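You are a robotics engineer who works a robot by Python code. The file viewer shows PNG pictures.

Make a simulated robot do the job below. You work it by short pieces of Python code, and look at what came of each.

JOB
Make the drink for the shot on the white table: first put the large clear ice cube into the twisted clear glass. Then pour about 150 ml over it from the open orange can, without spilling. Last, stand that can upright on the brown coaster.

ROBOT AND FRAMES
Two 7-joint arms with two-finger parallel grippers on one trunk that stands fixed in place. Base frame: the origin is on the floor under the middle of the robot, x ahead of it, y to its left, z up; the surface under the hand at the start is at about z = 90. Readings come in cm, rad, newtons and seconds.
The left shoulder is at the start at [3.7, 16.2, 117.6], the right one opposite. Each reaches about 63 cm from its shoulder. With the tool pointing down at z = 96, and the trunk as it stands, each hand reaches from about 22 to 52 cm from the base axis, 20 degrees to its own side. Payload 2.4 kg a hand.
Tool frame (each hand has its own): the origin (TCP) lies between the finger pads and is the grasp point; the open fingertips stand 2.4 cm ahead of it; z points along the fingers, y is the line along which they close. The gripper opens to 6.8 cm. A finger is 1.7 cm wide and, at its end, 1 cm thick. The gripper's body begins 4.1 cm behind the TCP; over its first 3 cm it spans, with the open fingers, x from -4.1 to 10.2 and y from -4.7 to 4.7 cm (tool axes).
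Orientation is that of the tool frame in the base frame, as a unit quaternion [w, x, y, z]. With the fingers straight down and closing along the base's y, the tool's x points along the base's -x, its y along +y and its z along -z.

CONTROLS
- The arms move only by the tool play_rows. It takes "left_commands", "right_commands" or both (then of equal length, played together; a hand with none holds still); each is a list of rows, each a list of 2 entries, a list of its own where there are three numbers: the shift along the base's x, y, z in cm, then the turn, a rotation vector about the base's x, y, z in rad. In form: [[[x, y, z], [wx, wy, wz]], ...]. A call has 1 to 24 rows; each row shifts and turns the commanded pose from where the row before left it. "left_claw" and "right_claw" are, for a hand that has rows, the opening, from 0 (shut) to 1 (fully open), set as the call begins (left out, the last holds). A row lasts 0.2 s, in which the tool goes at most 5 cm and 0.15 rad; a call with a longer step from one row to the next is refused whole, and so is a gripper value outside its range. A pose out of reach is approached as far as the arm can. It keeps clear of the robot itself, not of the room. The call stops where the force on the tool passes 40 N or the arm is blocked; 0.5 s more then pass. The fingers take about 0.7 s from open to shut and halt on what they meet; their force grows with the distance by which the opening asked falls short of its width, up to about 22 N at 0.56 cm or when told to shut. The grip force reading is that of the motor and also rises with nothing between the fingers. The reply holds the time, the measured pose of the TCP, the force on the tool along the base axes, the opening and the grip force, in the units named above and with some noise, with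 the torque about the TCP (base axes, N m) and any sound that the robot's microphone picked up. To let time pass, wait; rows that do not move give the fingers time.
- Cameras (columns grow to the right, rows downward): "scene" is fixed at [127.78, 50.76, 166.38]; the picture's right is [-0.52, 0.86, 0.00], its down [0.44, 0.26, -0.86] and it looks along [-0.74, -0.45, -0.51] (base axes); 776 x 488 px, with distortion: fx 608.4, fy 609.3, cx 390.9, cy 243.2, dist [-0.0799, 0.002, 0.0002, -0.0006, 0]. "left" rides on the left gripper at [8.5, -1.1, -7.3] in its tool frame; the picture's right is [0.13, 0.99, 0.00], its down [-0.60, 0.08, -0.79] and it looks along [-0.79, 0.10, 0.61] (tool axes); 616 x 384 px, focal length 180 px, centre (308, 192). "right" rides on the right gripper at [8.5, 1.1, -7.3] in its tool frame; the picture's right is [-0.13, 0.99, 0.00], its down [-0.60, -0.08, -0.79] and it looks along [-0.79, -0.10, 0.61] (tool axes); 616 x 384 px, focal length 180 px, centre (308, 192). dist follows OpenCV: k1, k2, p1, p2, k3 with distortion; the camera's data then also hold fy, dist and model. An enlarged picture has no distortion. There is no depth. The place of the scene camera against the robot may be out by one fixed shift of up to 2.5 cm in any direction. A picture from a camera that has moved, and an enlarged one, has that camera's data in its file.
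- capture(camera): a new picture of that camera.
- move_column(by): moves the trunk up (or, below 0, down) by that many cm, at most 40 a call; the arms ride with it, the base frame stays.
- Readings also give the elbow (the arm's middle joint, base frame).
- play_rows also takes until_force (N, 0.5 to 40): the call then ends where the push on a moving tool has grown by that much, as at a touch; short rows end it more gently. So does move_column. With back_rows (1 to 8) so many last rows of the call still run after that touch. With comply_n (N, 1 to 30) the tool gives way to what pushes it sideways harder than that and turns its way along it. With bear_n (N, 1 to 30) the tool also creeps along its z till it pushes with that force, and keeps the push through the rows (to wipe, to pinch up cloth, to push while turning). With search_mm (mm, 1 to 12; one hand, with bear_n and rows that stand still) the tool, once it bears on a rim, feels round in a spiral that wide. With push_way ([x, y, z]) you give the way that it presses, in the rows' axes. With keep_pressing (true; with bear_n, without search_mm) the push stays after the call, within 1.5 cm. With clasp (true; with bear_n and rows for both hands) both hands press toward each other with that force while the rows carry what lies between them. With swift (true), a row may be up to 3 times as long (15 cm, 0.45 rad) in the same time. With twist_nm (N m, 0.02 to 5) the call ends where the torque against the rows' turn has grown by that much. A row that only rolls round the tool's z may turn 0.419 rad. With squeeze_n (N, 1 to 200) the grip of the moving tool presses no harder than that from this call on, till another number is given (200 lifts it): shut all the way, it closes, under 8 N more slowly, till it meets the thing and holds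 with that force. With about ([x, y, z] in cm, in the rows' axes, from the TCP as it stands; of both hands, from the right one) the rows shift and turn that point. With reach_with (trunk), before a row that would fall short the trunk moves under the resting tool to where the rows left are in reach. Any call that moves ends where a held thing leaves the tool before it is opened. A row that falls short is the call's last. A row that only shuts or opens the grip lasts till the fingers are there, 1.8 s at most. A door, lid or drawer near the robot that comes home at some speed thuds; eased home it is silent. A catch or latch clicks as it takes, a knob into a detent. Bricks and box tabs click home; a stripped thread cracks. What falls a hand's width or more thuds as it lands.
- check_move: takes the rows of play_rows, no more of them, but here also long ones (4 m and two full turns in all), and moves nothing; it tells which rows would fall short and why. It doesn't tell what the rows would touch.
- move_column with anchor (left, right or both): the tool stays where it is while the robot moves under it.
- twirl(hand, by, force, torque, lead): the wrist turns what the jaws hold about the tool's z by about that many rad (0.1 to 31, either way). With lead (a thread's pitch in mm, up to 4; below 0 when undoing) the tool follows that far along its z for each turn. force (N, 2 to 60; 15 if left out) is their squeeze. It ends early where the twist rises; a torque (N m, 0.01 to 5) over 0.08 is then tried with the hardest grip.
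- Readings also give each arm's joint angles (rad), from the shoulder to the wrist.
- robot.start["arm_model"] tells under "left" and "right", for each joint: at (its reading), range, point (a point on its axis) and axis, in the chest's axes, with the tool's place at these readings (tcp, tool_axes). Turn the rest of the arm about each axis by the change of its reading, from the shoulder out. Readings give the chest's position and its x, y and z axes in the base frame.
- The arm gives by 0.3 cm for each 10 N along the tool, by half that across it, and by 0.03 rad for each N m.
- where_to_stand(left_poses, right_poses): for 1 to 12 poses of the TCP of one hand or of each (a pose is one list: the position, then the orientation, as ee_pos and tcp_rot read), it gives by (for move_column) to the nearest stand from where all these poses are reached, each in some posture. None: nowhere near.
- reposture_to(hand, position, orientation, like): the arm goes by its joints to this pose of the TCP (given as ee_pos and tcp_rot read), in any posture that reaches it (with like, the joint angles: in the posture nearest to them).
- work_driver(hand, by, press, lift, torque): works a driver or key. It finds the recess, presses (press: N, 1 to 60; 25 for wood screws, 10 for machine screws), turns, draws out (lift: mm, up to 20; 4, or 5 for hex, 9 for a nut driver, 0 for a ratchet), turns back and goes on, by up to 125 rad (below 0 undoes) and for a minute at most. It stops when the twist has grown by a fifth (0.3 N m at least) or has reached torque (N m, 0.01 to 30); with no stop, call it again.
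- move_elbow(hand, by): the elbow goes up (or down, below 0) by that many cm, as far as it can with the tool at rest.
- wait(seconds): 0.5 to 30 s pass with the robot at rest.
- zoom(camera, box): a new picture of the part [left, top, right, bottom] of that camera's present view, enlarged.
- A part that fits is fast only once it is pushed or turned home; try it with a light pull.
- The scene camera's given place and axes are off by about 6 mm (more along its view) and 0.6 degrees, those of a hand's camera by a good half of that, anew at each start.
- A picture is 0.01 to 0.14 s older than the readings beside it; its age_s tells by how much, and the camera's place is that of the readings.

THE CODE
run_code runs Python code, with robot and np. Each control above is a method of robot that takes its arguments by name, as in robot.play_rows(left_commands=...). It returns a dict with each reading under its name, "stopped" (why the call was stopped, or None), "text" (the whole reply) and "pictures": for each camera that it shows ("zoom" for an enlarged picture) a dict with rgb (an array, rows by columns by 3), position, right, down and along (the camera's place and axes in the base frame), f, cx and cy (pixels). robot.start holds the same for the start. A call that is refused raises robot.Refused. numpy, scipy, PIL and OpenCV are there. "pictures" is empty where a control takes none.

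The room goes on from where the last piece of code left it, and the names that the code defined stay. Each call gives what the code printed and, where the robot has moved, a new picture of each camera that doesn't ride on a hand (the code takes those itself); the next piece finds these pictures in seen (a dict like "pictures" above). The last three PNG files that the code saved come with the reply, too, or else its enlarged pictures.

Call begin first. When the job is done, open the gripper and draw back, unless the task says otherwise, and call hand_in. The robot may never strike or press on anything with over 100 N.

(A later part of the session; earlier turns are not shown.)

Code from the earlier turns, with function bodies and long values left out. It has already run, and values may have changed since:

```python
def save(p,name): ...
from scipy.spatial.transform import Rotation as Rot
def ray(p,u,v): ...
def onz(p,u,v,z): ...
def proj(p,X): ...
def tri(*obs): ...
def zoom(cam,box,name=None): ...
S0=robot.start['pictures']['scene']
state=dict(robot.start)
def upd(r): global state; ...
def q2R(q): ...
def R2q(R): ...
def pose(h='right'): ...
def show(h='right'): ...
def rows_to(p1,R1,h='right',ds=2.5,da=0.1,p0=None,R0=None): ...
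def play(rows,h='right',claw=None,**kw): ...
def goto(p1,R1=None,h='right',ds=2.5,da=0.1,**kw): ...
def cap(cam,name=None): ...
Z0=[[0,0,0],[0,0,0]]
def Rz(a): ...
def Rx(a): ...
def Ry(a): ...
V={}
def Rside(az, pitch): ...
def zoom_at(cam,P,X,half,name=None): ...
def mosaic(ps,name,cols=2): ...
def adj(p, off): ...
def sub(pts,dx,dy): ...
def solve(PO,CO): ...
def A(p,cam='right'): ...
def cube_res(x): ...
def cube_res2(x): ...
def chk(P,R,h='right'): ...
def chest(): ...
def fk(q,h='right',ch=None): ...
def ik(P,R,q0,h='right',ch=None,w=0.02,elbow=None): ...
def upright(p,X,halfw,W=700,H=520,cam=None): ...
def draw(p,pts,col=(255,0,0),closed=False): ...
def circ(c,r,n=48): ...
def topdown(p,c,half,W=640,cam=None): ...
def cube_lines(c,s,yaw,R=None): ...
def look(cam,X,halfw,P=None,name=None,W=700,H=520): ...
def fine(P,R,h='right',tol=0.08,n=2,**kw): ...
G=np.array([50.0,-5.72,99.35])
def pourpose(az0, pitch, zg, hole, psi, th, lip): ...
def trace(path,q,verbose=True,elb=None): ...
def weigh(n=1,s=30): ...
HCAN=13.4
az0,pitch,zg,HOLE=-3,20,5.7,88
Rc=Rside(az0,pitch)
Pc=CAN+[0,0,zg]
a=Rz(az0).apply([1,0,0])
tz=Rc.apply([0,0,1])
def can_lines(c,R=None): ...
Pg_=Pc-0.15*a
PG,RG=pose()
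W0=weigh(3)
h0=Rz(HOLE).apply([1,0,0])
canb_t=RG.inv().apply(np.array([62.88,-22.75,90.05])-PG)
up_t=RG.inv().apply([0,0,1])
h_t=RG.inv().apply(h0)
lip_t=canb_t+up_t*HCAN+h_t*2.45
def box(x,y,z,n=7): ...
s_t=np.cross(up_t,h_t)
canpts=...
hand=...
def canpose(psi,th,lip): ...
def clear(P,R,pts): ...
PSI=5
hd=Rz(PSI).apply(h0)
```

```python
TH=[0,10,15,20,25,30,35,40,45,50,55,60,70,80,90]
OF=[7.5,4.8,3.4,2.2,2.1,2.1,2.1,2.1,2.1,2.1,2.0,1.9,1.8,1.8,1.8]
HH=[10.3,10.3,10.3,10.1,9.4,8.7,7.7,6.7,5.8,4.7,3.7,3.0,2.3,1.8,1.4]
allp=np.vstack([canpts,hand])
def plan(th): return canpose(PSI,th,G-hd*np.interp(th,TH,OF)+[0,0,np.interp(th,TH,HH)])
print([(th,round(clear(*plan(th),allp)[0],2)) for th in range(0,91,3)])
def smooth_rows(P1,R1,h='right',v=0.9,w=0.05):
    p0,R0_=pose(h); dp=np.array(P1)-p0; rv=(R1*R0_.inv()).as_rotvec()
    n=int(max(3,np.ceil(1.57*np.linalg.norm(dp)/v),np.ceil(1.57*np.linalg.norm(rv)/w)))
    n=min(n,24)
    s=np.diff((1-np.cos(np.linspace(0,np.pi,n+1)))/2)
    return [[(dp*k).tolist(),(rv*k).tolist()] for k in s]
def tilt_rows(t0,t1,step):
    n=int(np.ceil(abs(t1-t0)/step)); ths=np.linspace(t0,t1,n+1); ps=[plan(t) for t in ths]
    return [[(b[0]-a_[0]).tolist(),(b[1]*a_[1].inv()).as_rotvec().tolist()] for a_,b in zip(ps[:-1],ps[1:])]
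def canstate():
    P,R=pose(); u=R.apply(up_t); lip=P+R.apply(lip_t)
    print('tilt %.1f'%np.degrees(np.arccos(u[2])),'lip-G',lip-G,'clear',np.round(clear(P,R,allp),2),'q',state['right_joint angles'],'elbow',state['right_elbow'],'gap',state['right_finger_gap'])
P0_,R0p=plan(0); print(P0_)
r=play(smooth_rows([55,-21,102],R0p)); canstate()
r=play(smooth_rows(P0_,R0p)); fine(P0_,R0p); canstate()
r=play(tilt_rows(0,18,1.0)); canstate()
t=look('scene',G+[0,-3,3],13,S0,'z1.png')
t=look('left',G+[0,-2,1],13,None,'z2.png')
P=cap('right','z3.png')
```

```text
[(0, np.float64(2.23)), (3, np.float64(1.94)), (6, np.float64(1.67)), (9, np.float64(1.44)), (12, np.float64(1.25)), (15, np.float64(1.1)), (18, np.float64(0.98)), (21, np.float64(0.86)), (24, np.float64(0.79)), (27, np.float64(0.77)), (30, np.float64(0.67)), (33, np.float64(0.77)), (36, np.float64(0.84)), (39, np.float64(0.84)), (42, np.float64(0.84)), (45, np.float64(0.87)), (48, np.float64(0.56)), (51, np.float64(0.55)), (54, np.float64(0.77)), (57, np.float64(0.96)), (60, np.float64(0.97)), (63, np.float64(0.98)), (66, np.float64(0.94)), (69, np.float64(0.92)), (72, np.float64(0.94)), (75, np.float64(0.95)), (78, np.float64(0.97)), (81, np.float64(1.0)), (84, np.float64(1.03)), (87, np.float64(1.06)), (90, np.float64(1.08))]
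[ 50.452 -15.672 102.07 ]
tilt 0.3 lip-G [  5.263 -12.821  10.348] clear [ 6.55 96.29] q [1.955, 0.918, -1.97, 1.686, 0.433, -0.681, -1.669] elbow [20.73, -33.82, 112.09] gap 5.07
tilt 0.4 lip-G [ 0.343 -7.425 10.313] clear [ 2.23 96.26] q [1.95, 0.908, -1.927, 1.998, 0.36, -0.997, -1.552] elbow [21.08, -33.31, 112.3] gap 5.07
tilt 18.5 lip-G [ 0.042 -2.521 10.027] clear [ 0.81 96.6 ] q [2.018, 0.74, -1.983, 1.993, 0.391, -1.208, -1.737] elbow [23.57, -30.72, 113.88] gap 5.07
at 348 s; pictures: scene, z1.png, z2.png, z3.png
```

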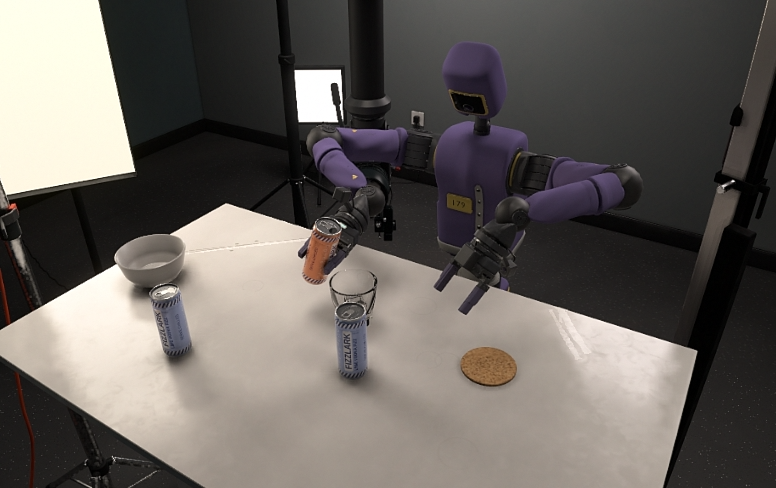

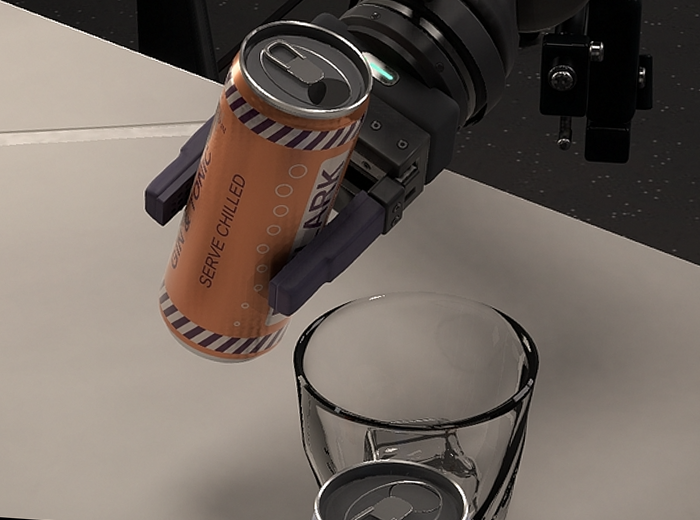

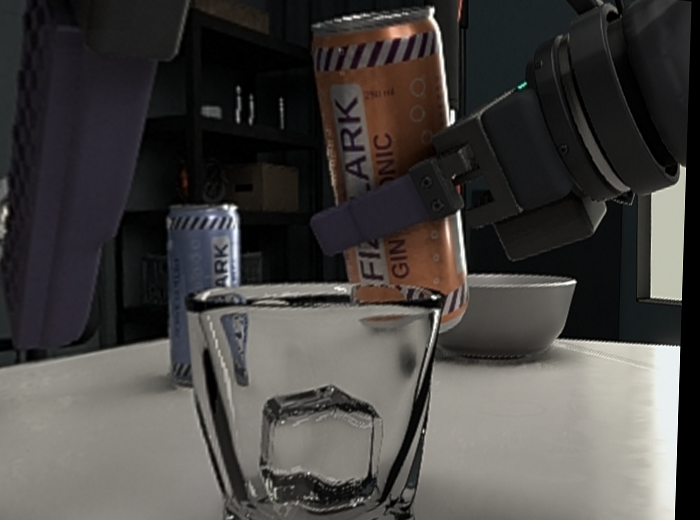

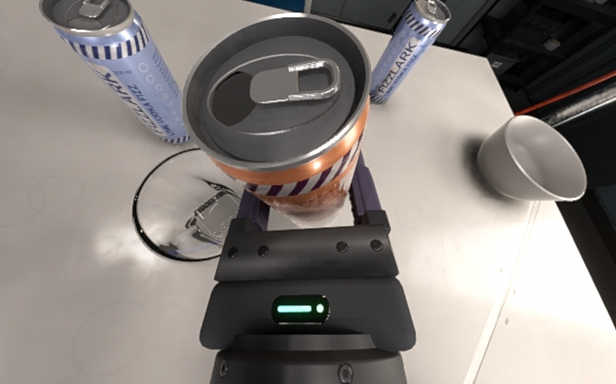

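```python
def views(name='z1.png',over=True):
    P,R=pose(); lip=P+R.apply(lip_t)
    L=[circ(G,4.45),[lip,[lip[0],lip[1],G[2]]]]
    a1=look('scene',G+[0,-2,1],10,S0,W=616,H=520); a2=look('left',G+[0,-1,0],12,None,W=616,H=520)
    Pr=cap('right')
    a3=zoom('right',[60,20,380,220])
    ims=[draw(a_,L) if over else a_['rgb'] for a_ in(a1,a2)]
    mosaic(ims+[Pr,a3],name)
views('z1.png')
cur=18
def tilt(t1,step=0.8):
    global cur
    r=play(tilt_rows(cur,t1,step)); cur=t1; canstate(); return r
r=tilt(32); 
views('z2.png',False)
w=weigh(1,8); print('poured',(w-W0)/0.00981)
```

```text
tilt 32.7 lip-G [-0.027 -1.996  8.136] clear [ 0.66 96.09] q [2.037, 0.7, -2.082, 1.991, 0.326, -1.278, -1.862] elbow [23.71, -29.96, 114.58] gap 5.07
mean F [-0.02 -0.06 -2.44] z each [-2.44]
poured 2.7183146449201674
at 360 s; pictures: scene, z1.png, z2.png
```

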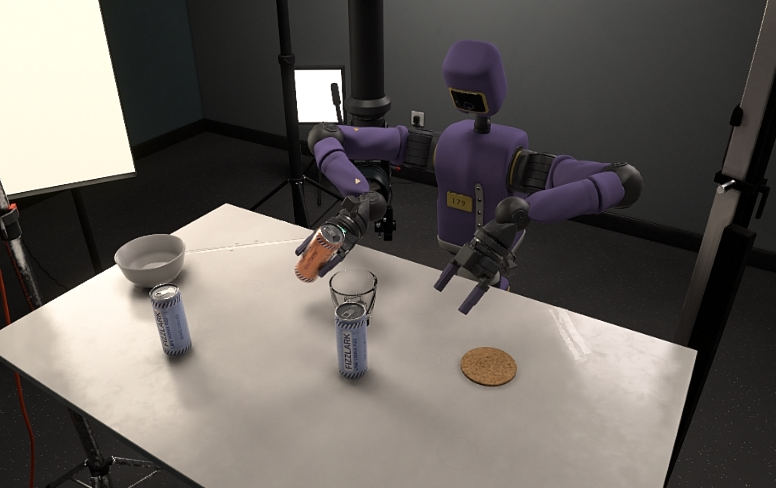

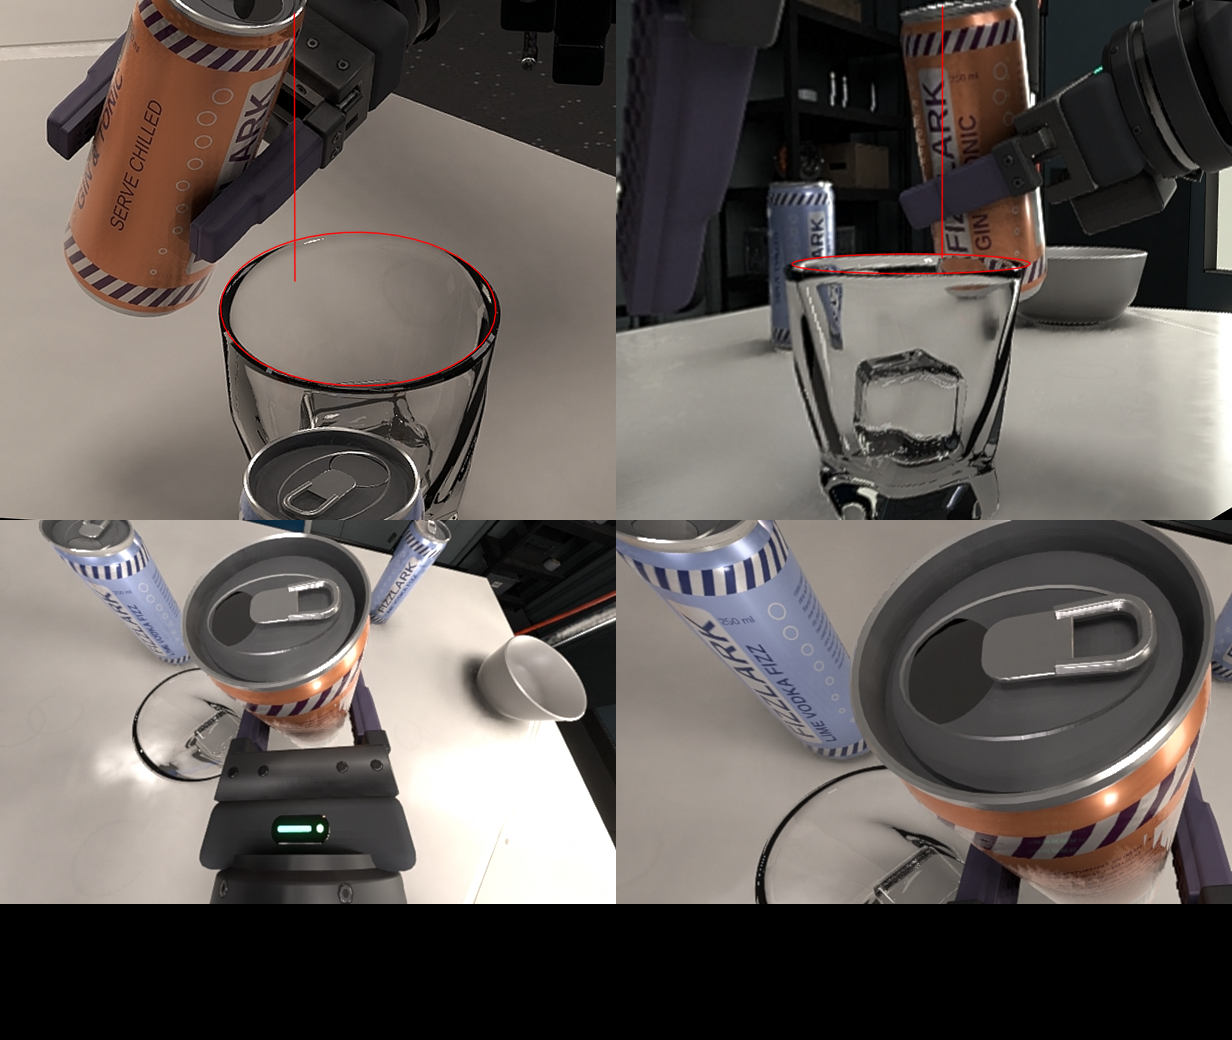

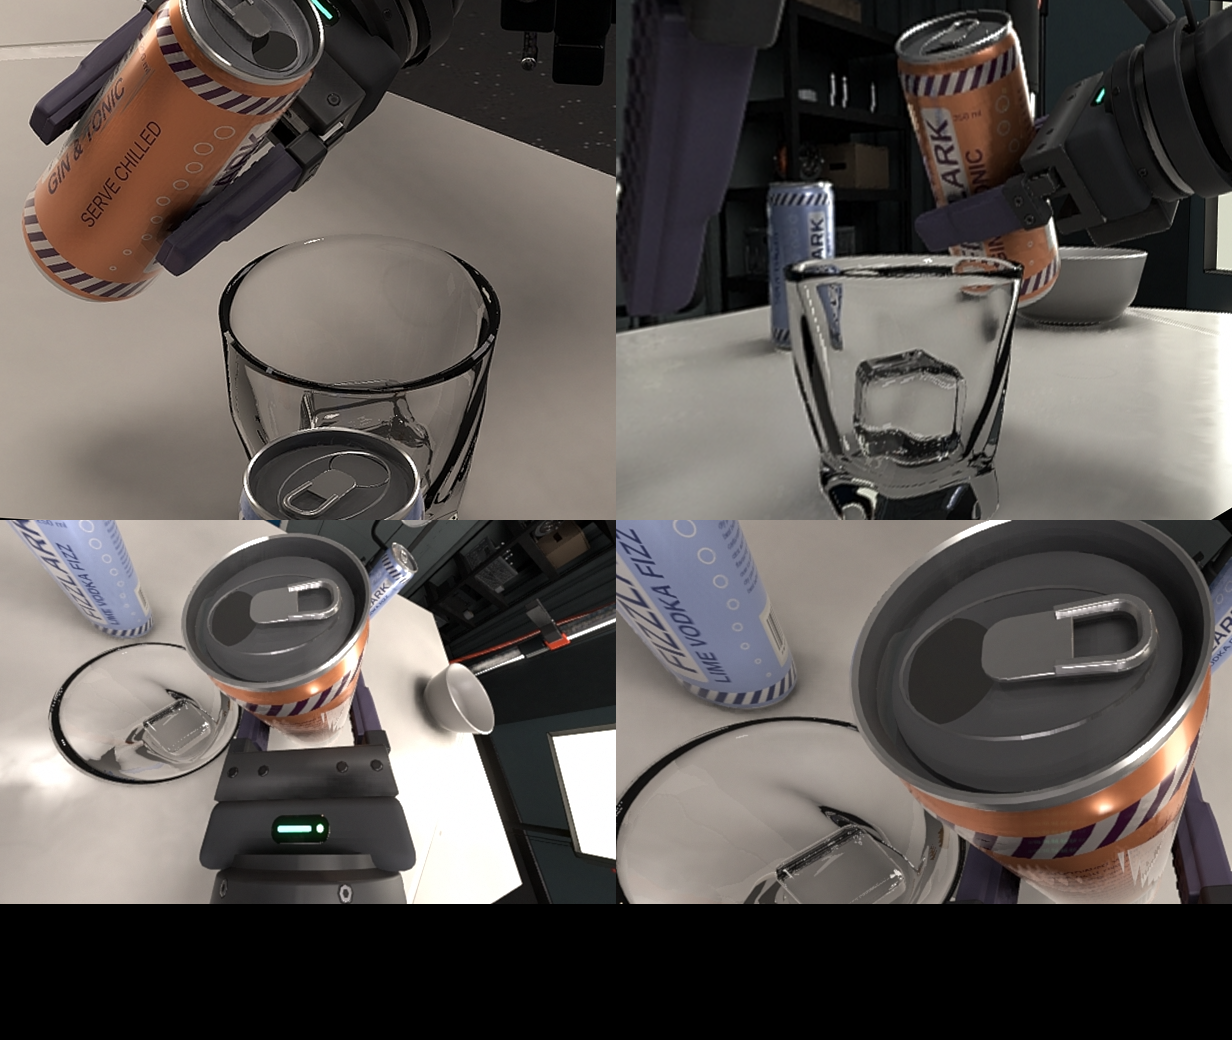

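```python
r=tilt(45,1.0); print(r['text'][-200:] if 'sound' in r['text'] else '')
views('z1.png',False)
w=weigh(1,6); print('poured',(w-W0)/0.00981)
```

```text
tilt 45.3 lip-G [-0.076 -2.     5.806] clear [ 0.91 95.57] q [2.04, 0.668, -2.168, 1.984, 0.253, -1.337, -1.972] elbow [23.95, -29.16, 114.57] gap 5.07

mean F [ 0.11  0.02 -2.51] z each [-2.51]
poured -4.41726129799521
at 369 s; pictures: scene, z1.png
```

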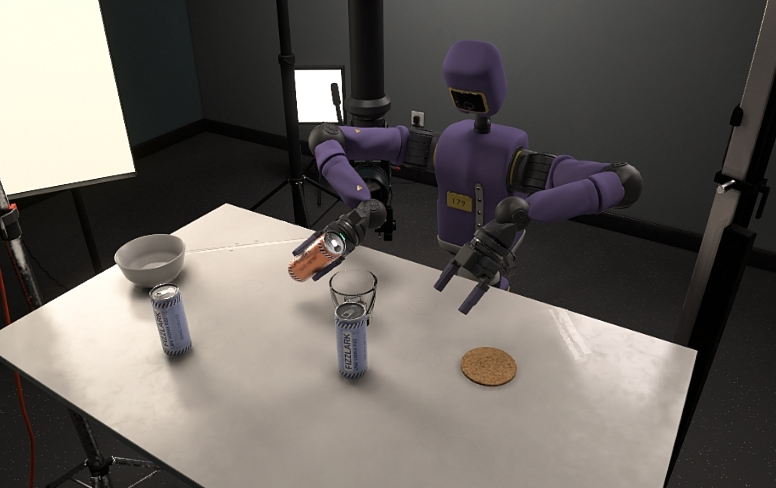

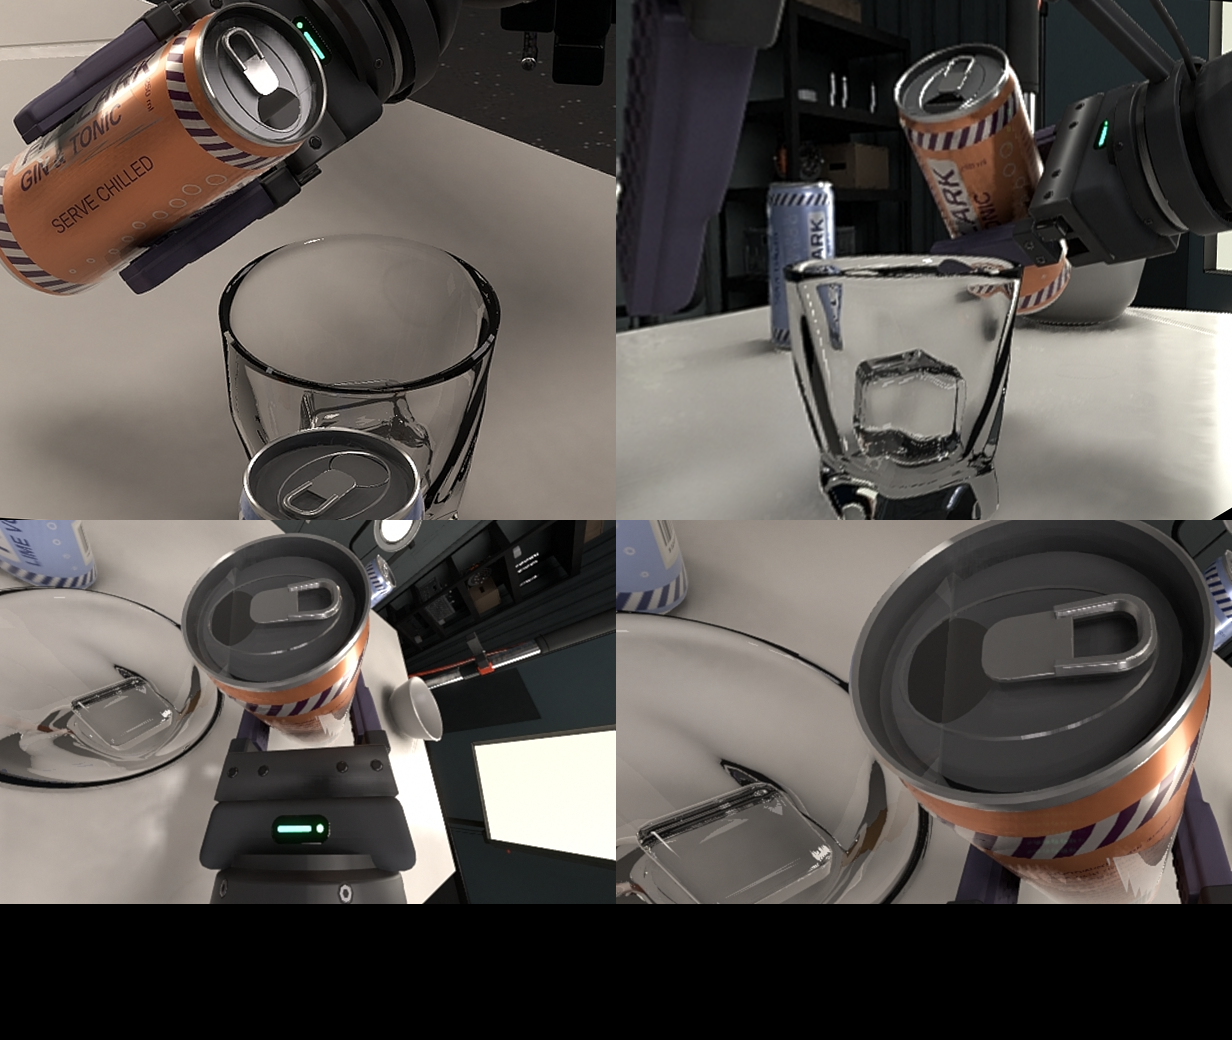

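```python
r=tilt(56,1.0); print(r['text'][-200:] if 'sound' in r['text'] else '')
views('z1.png',False)
w=weigh(1,8); print('poured',(w-W0)/0.00981)
views('z2.png',False)
```

```text
tilt 56.3 lip-G [-0.082 -1.853  3.43 ] clear [ 0.94 95.17] q [1.977, 0.642, -2.192, 1.96, 0.162, -1.407, -2.098] elbow [24.76, -28.78, 113.74] gap 5.07

mean F [-0.03 -0.09 -2.3 ] z each [-2.3]
poured 16.989466530750967
at 381 s; pictures: scene, z1.png, z2.png
```

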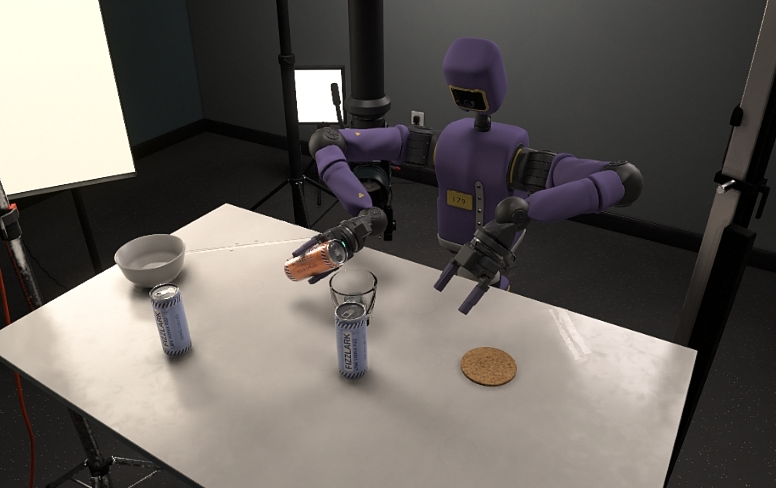

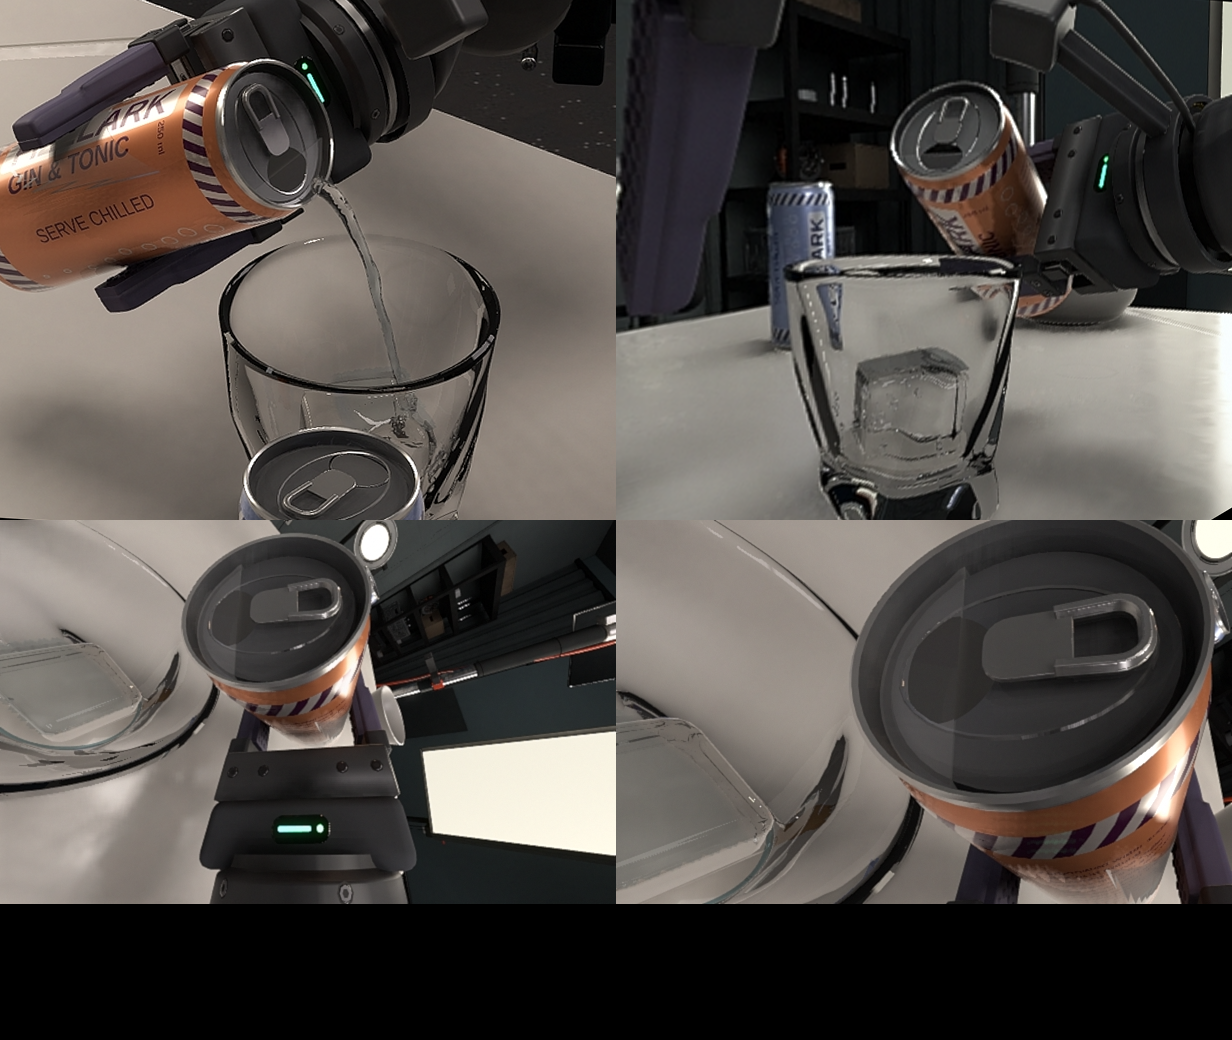

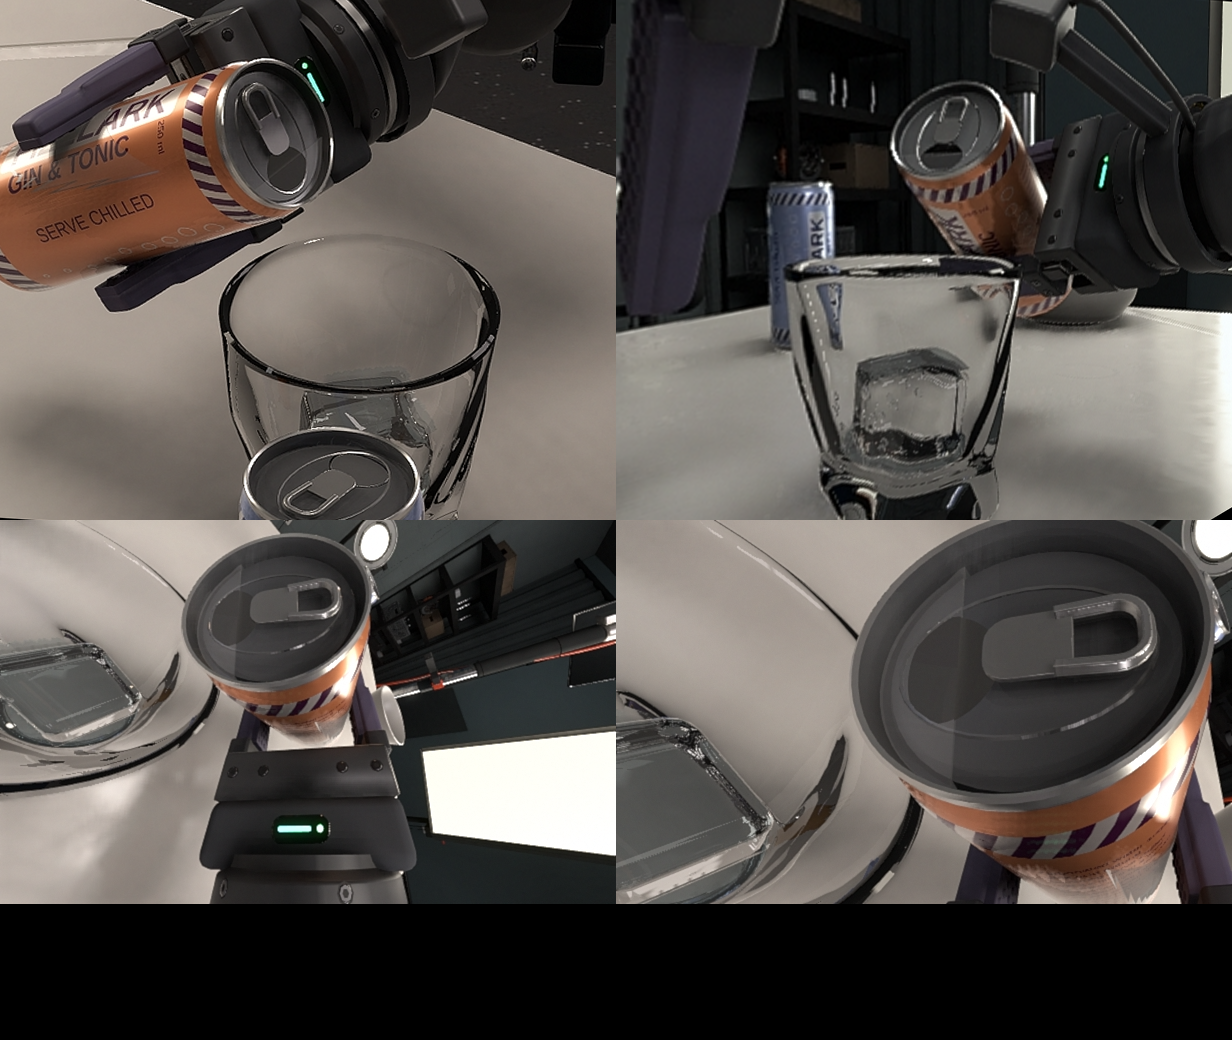

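```python
r=tilt(65,0.42)
views('z1.png',False)
upd(robot.wait(seconds=3))
w=weigh(1,15); print('poured',(w-W0)/0.00981)
views('z2.png',False)
```

```text
tilt 65.4 lip-G [-0.101 -1.769  2.611] clear [ 0.91 96.18] q [1.946, 0.634, -2.176, 1.95, 0.119, -1.464, -2.241] elbow [24.8, -28.45, 113.48] gap 5.07
mean F [ 0.03  0.   -2.12] z each [-2.12]
poured 35.33809038396195
at 405 s; pictures: scene, z1.png, z2.png
```

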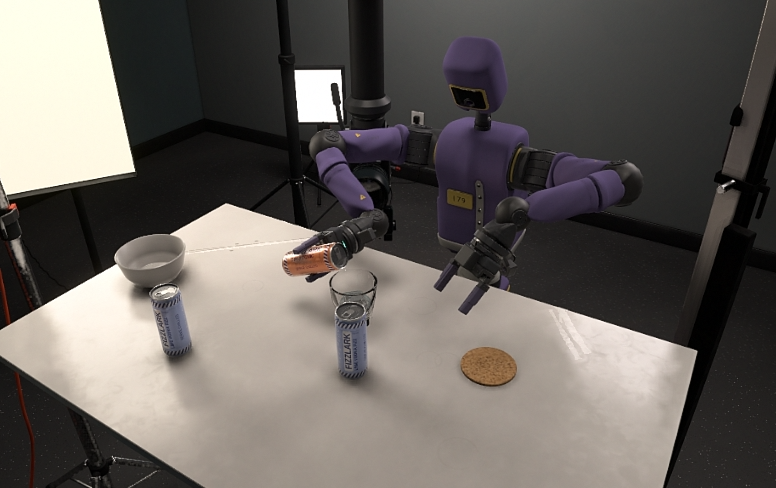

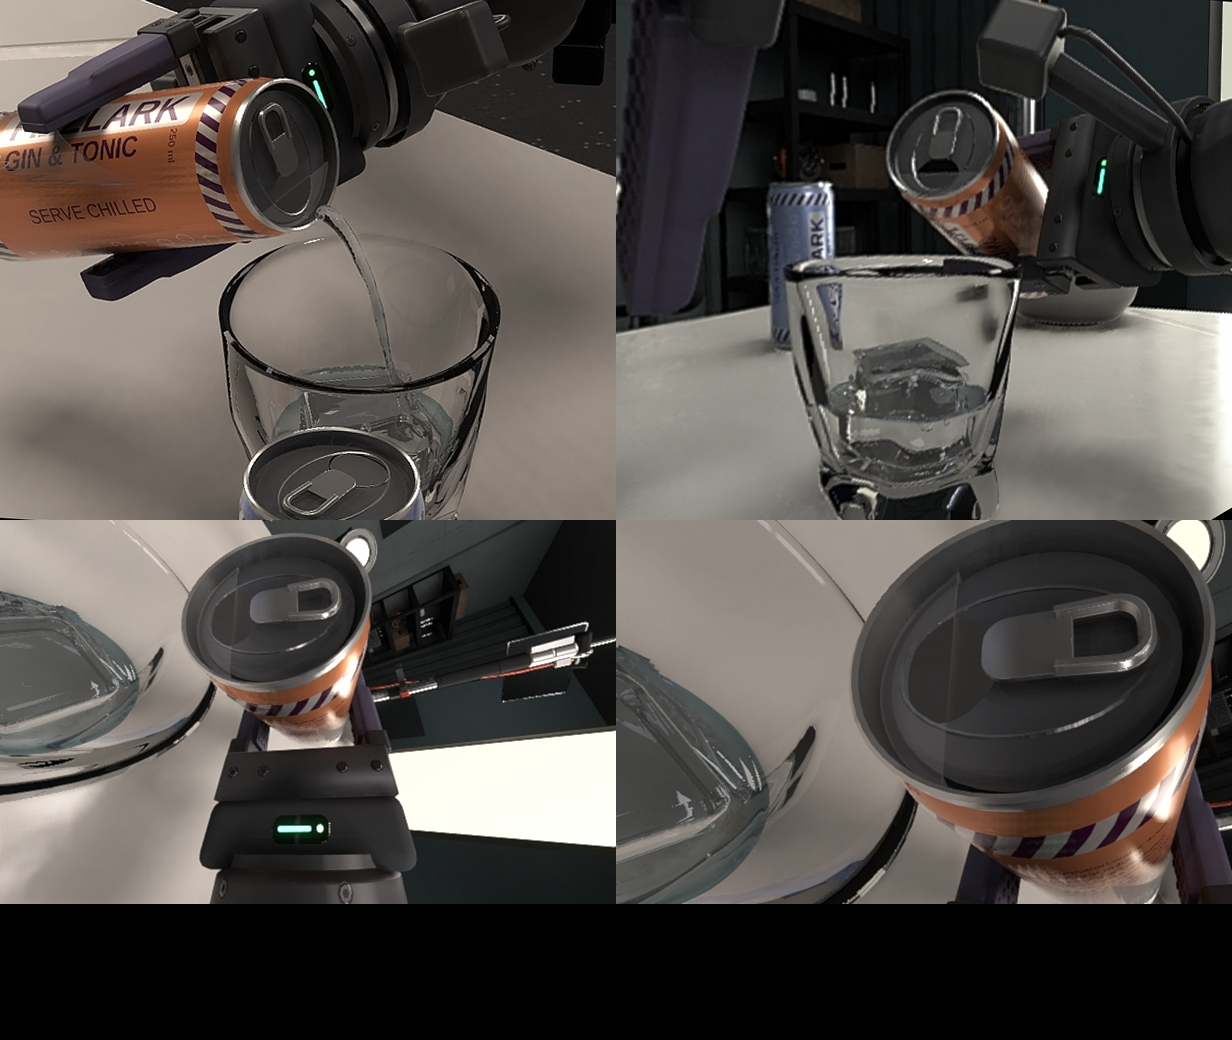

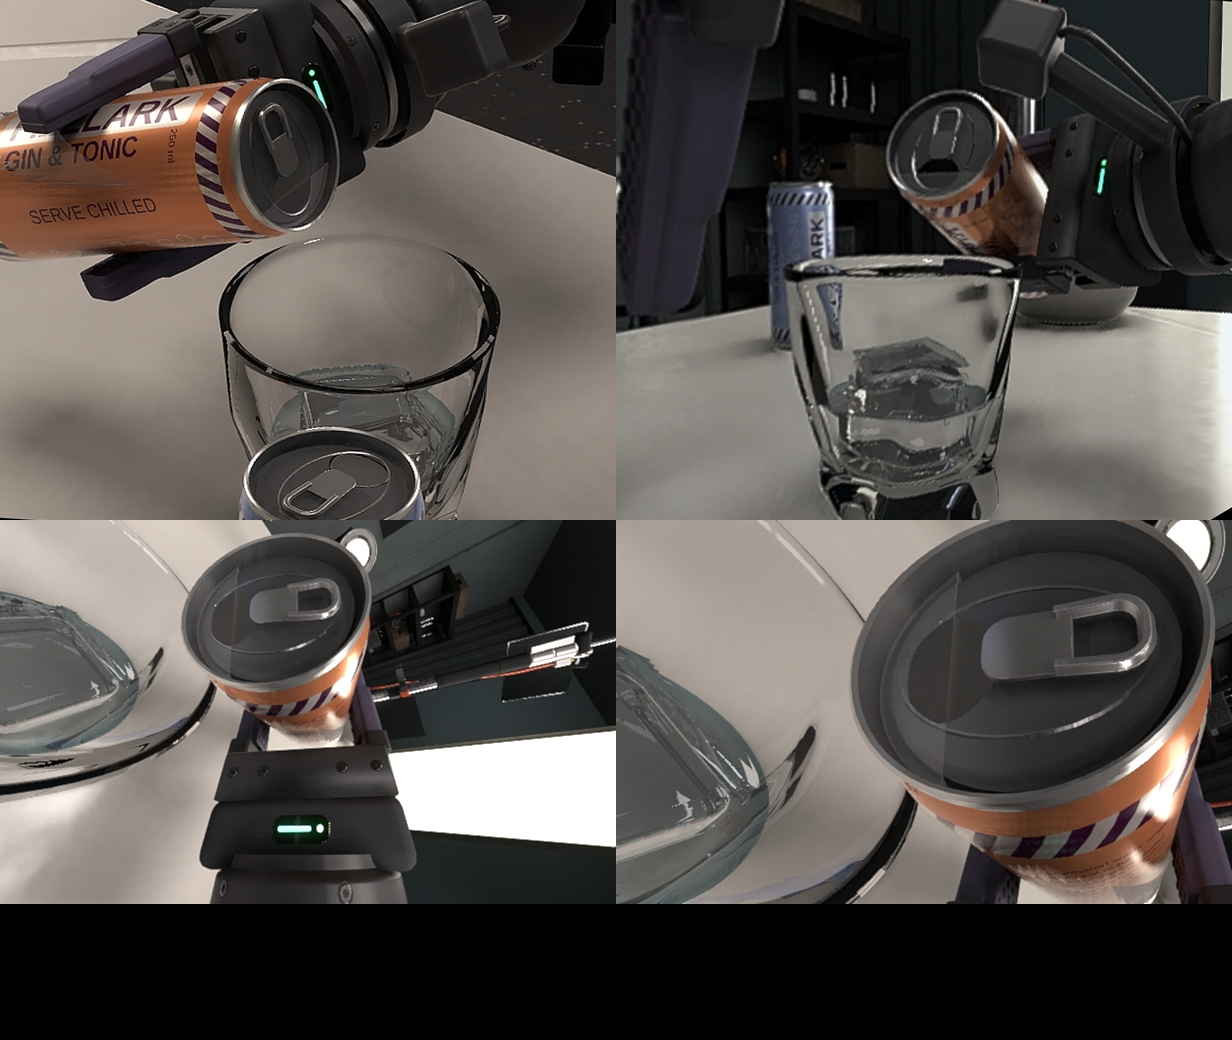

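```python
r=tilt(72,0.3)
views('z1.png',False)
upd(robot.wait(seconds=3))
w=weigh(1,20); print('poured',(w-W0)/0.00981)
```

```text
tilt 72.5 lip-G [-0.205 -1.787  2.228] clear [ 0.99 96.9 ] q [1.972, 0.611, -2.217, 1.951, 0.105, -1.496, -2.321] elbow [24.76, -28.2, 113.73] gap 5.07
mean F [-0.03 -0.02 -1.77] z each [-1.77]
poured 71.01597009853892
at 434 s; pictures: scene, z1.png
```

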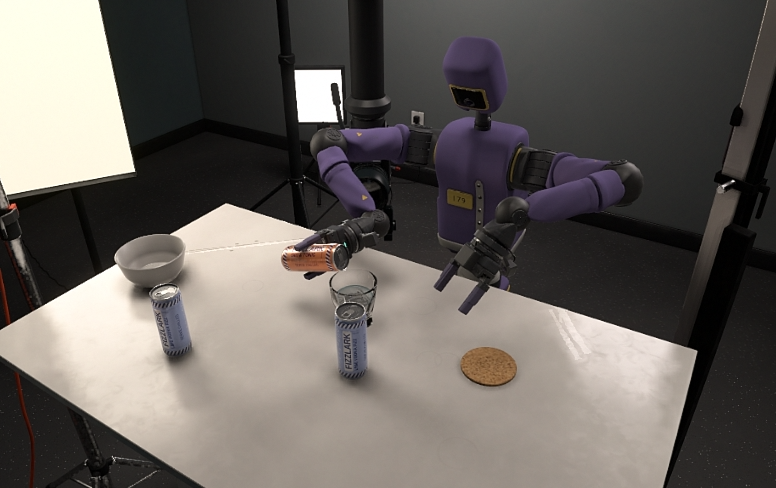

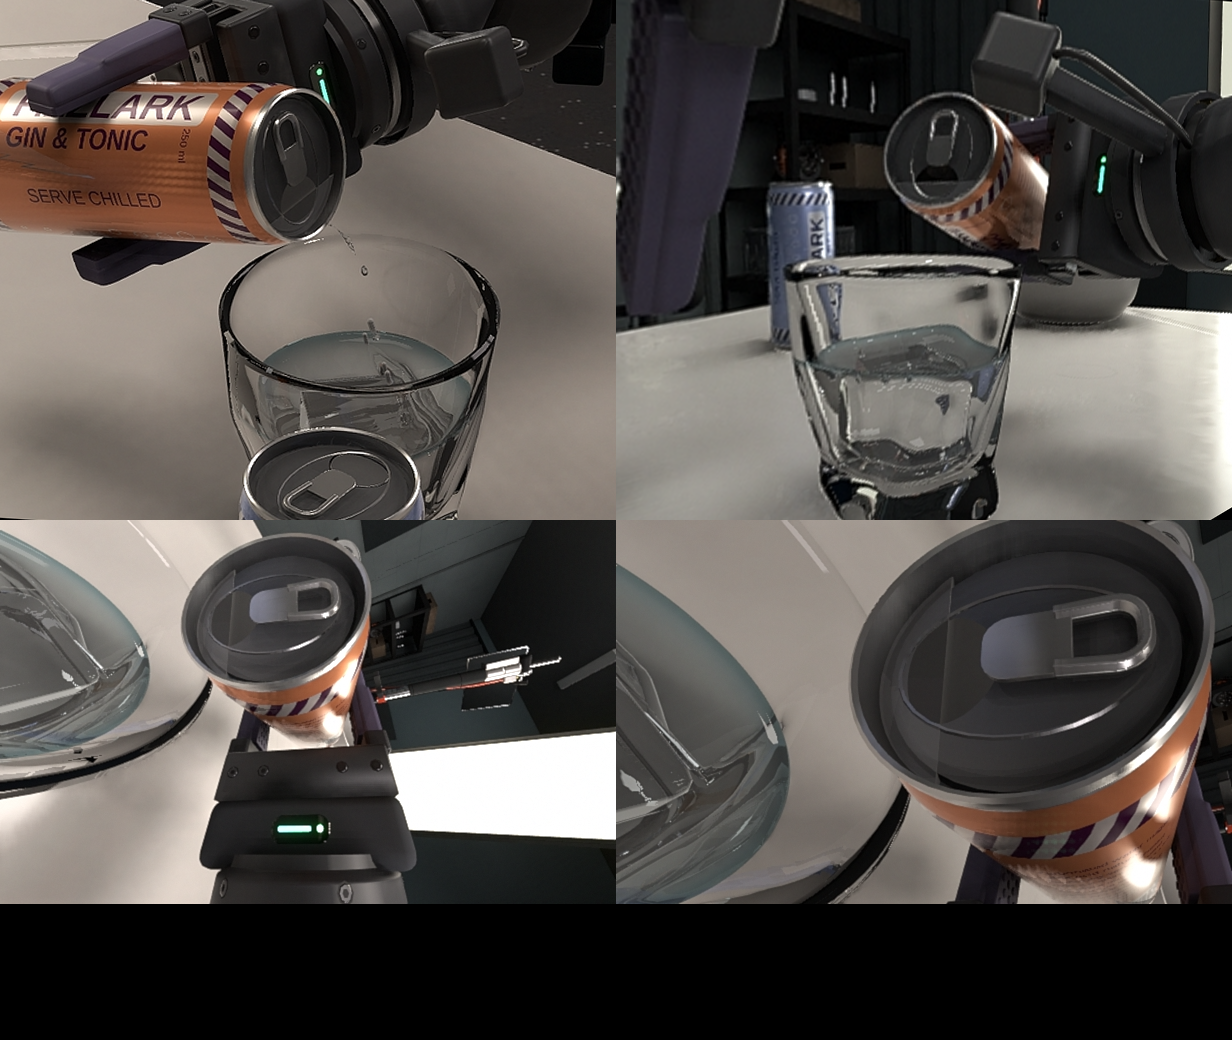

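```python
r=tilt(77,0.21)
views('z1.png',False)
upd(robot.wait(seconds=3))
w=weigh(1,30); print('poured',(w-W0)/0.00981)
```

```text
tilt 77.5 lip-G [-0.187 -1.803  2.097] clear [ 1.13 97.41] q [1.967, 0.62, -2.192, 1.953, 0.084, -1.513, -2.426] elbow [24.94, -28.23, 113.48] gap 5.06
mean F [ 0.    0.03 -1.39] z each [-1.39]
poured 109.75195378865106
at 473 s; pictures: scene, z1.png
```

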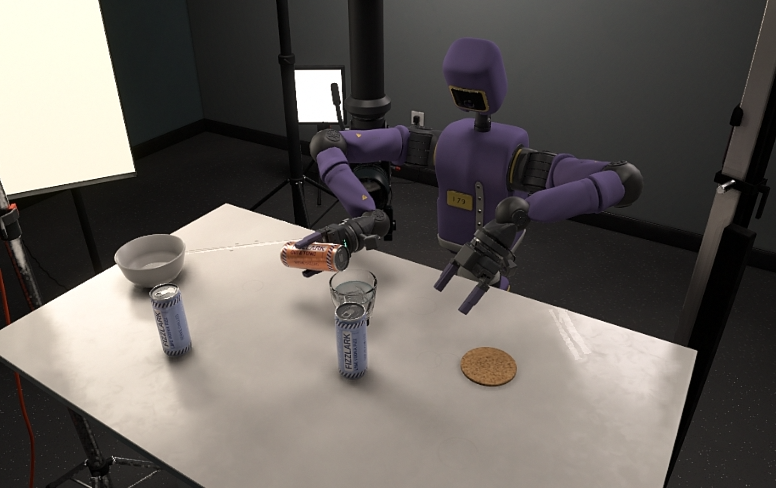

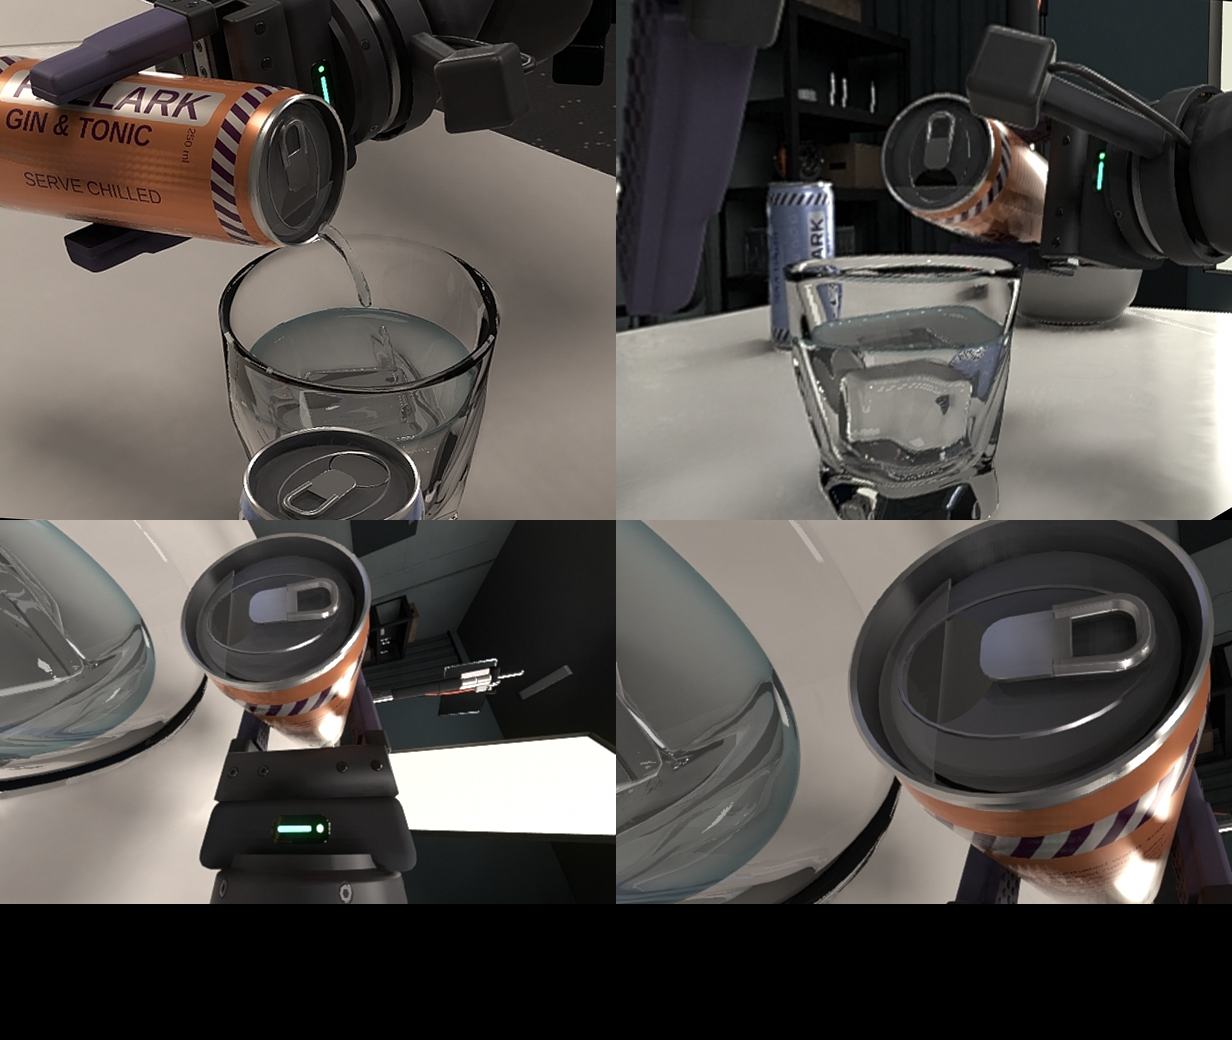

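```python
r=tilt(80.8,0.17)
views('z1.png',False)
upd(robot.wait(seconds=3))
w=weigh(2,30); print('poured',(w-W0)/0.00981)
```

```text
tilt 81.2 lip-G [-0.011 -1.879  1.754] clear [ 1.02 97.53] q [1.976, 0.606, -2.215, 1.95, 0.066, -1.529, -2.463] elbow [25.07, -28.04, 113.93] gap 5.06
mean F [ 0.     0.045 -1.135] z each [-1.12 -1.15]
poured 135.7458375807
at 542 s; pictures: scene, z1.png
```

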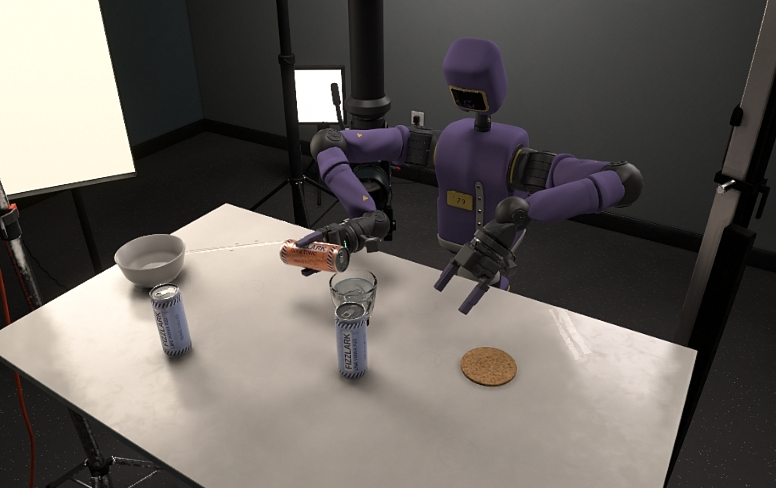

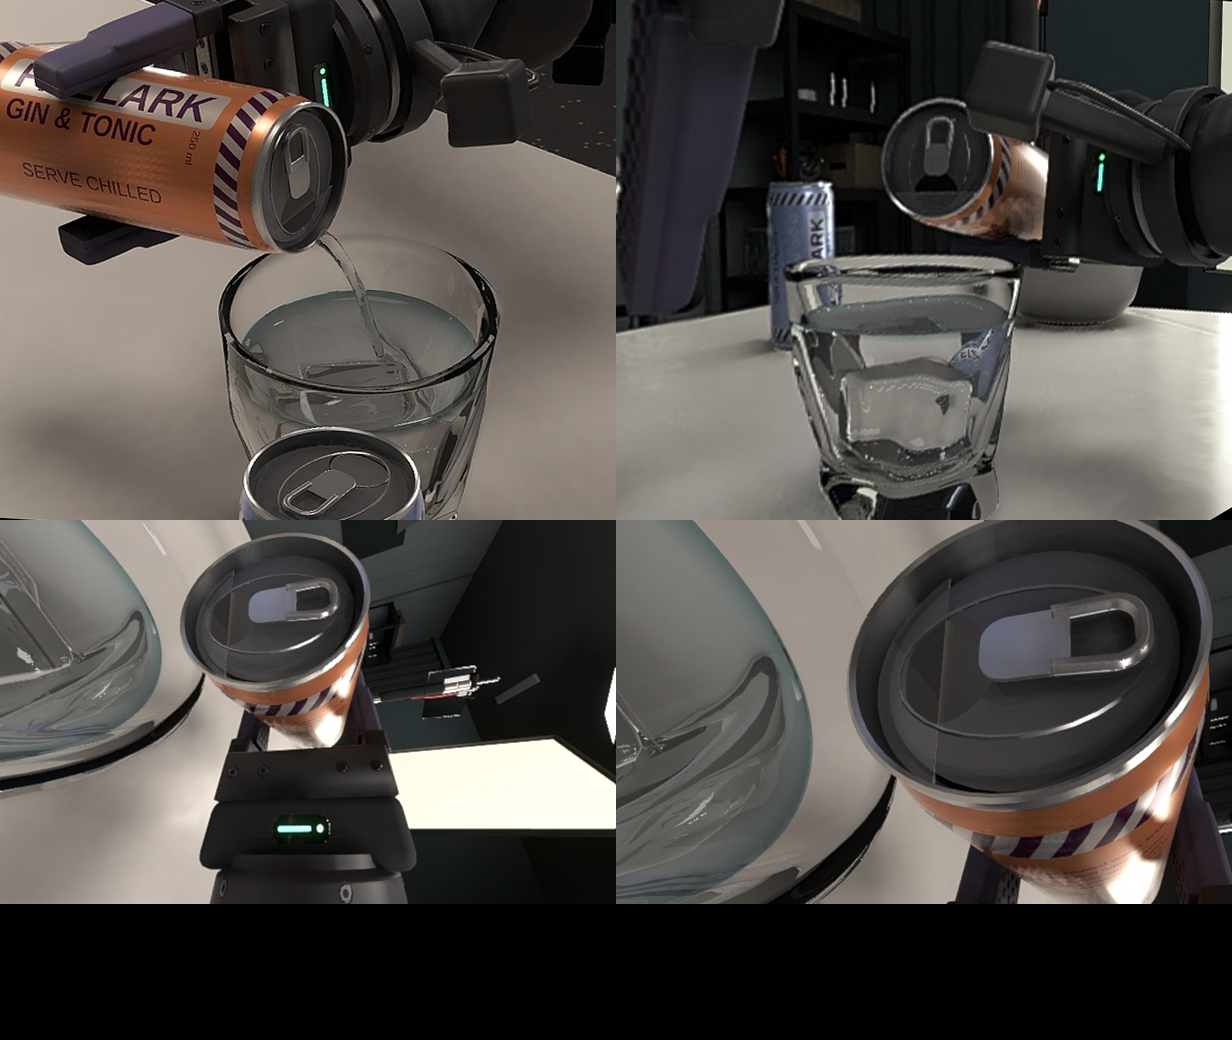

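```python
r=tilt(82.8,0.15)
upd(robot.wait(seconds=4))
w=weigh(2,30); print('poured',(w-W0)/0.00981)
views('z1.png',False)
```

```text
tilt 82.6 lip-G [-0.186 -1.833  1.779] clear [ 1.11 97.74] q [1.979, 0.6, -2.224, 1.95, 0.061, -1.539, -2.478] elbow [25.01, -27.87, 114.08] gap 4.99
mean F [ 0.    -0.005 -0.995] z each [-1.01 -0.98]
poured 150.01698946653076
at 609 s; pictures: scene, z1.png
```

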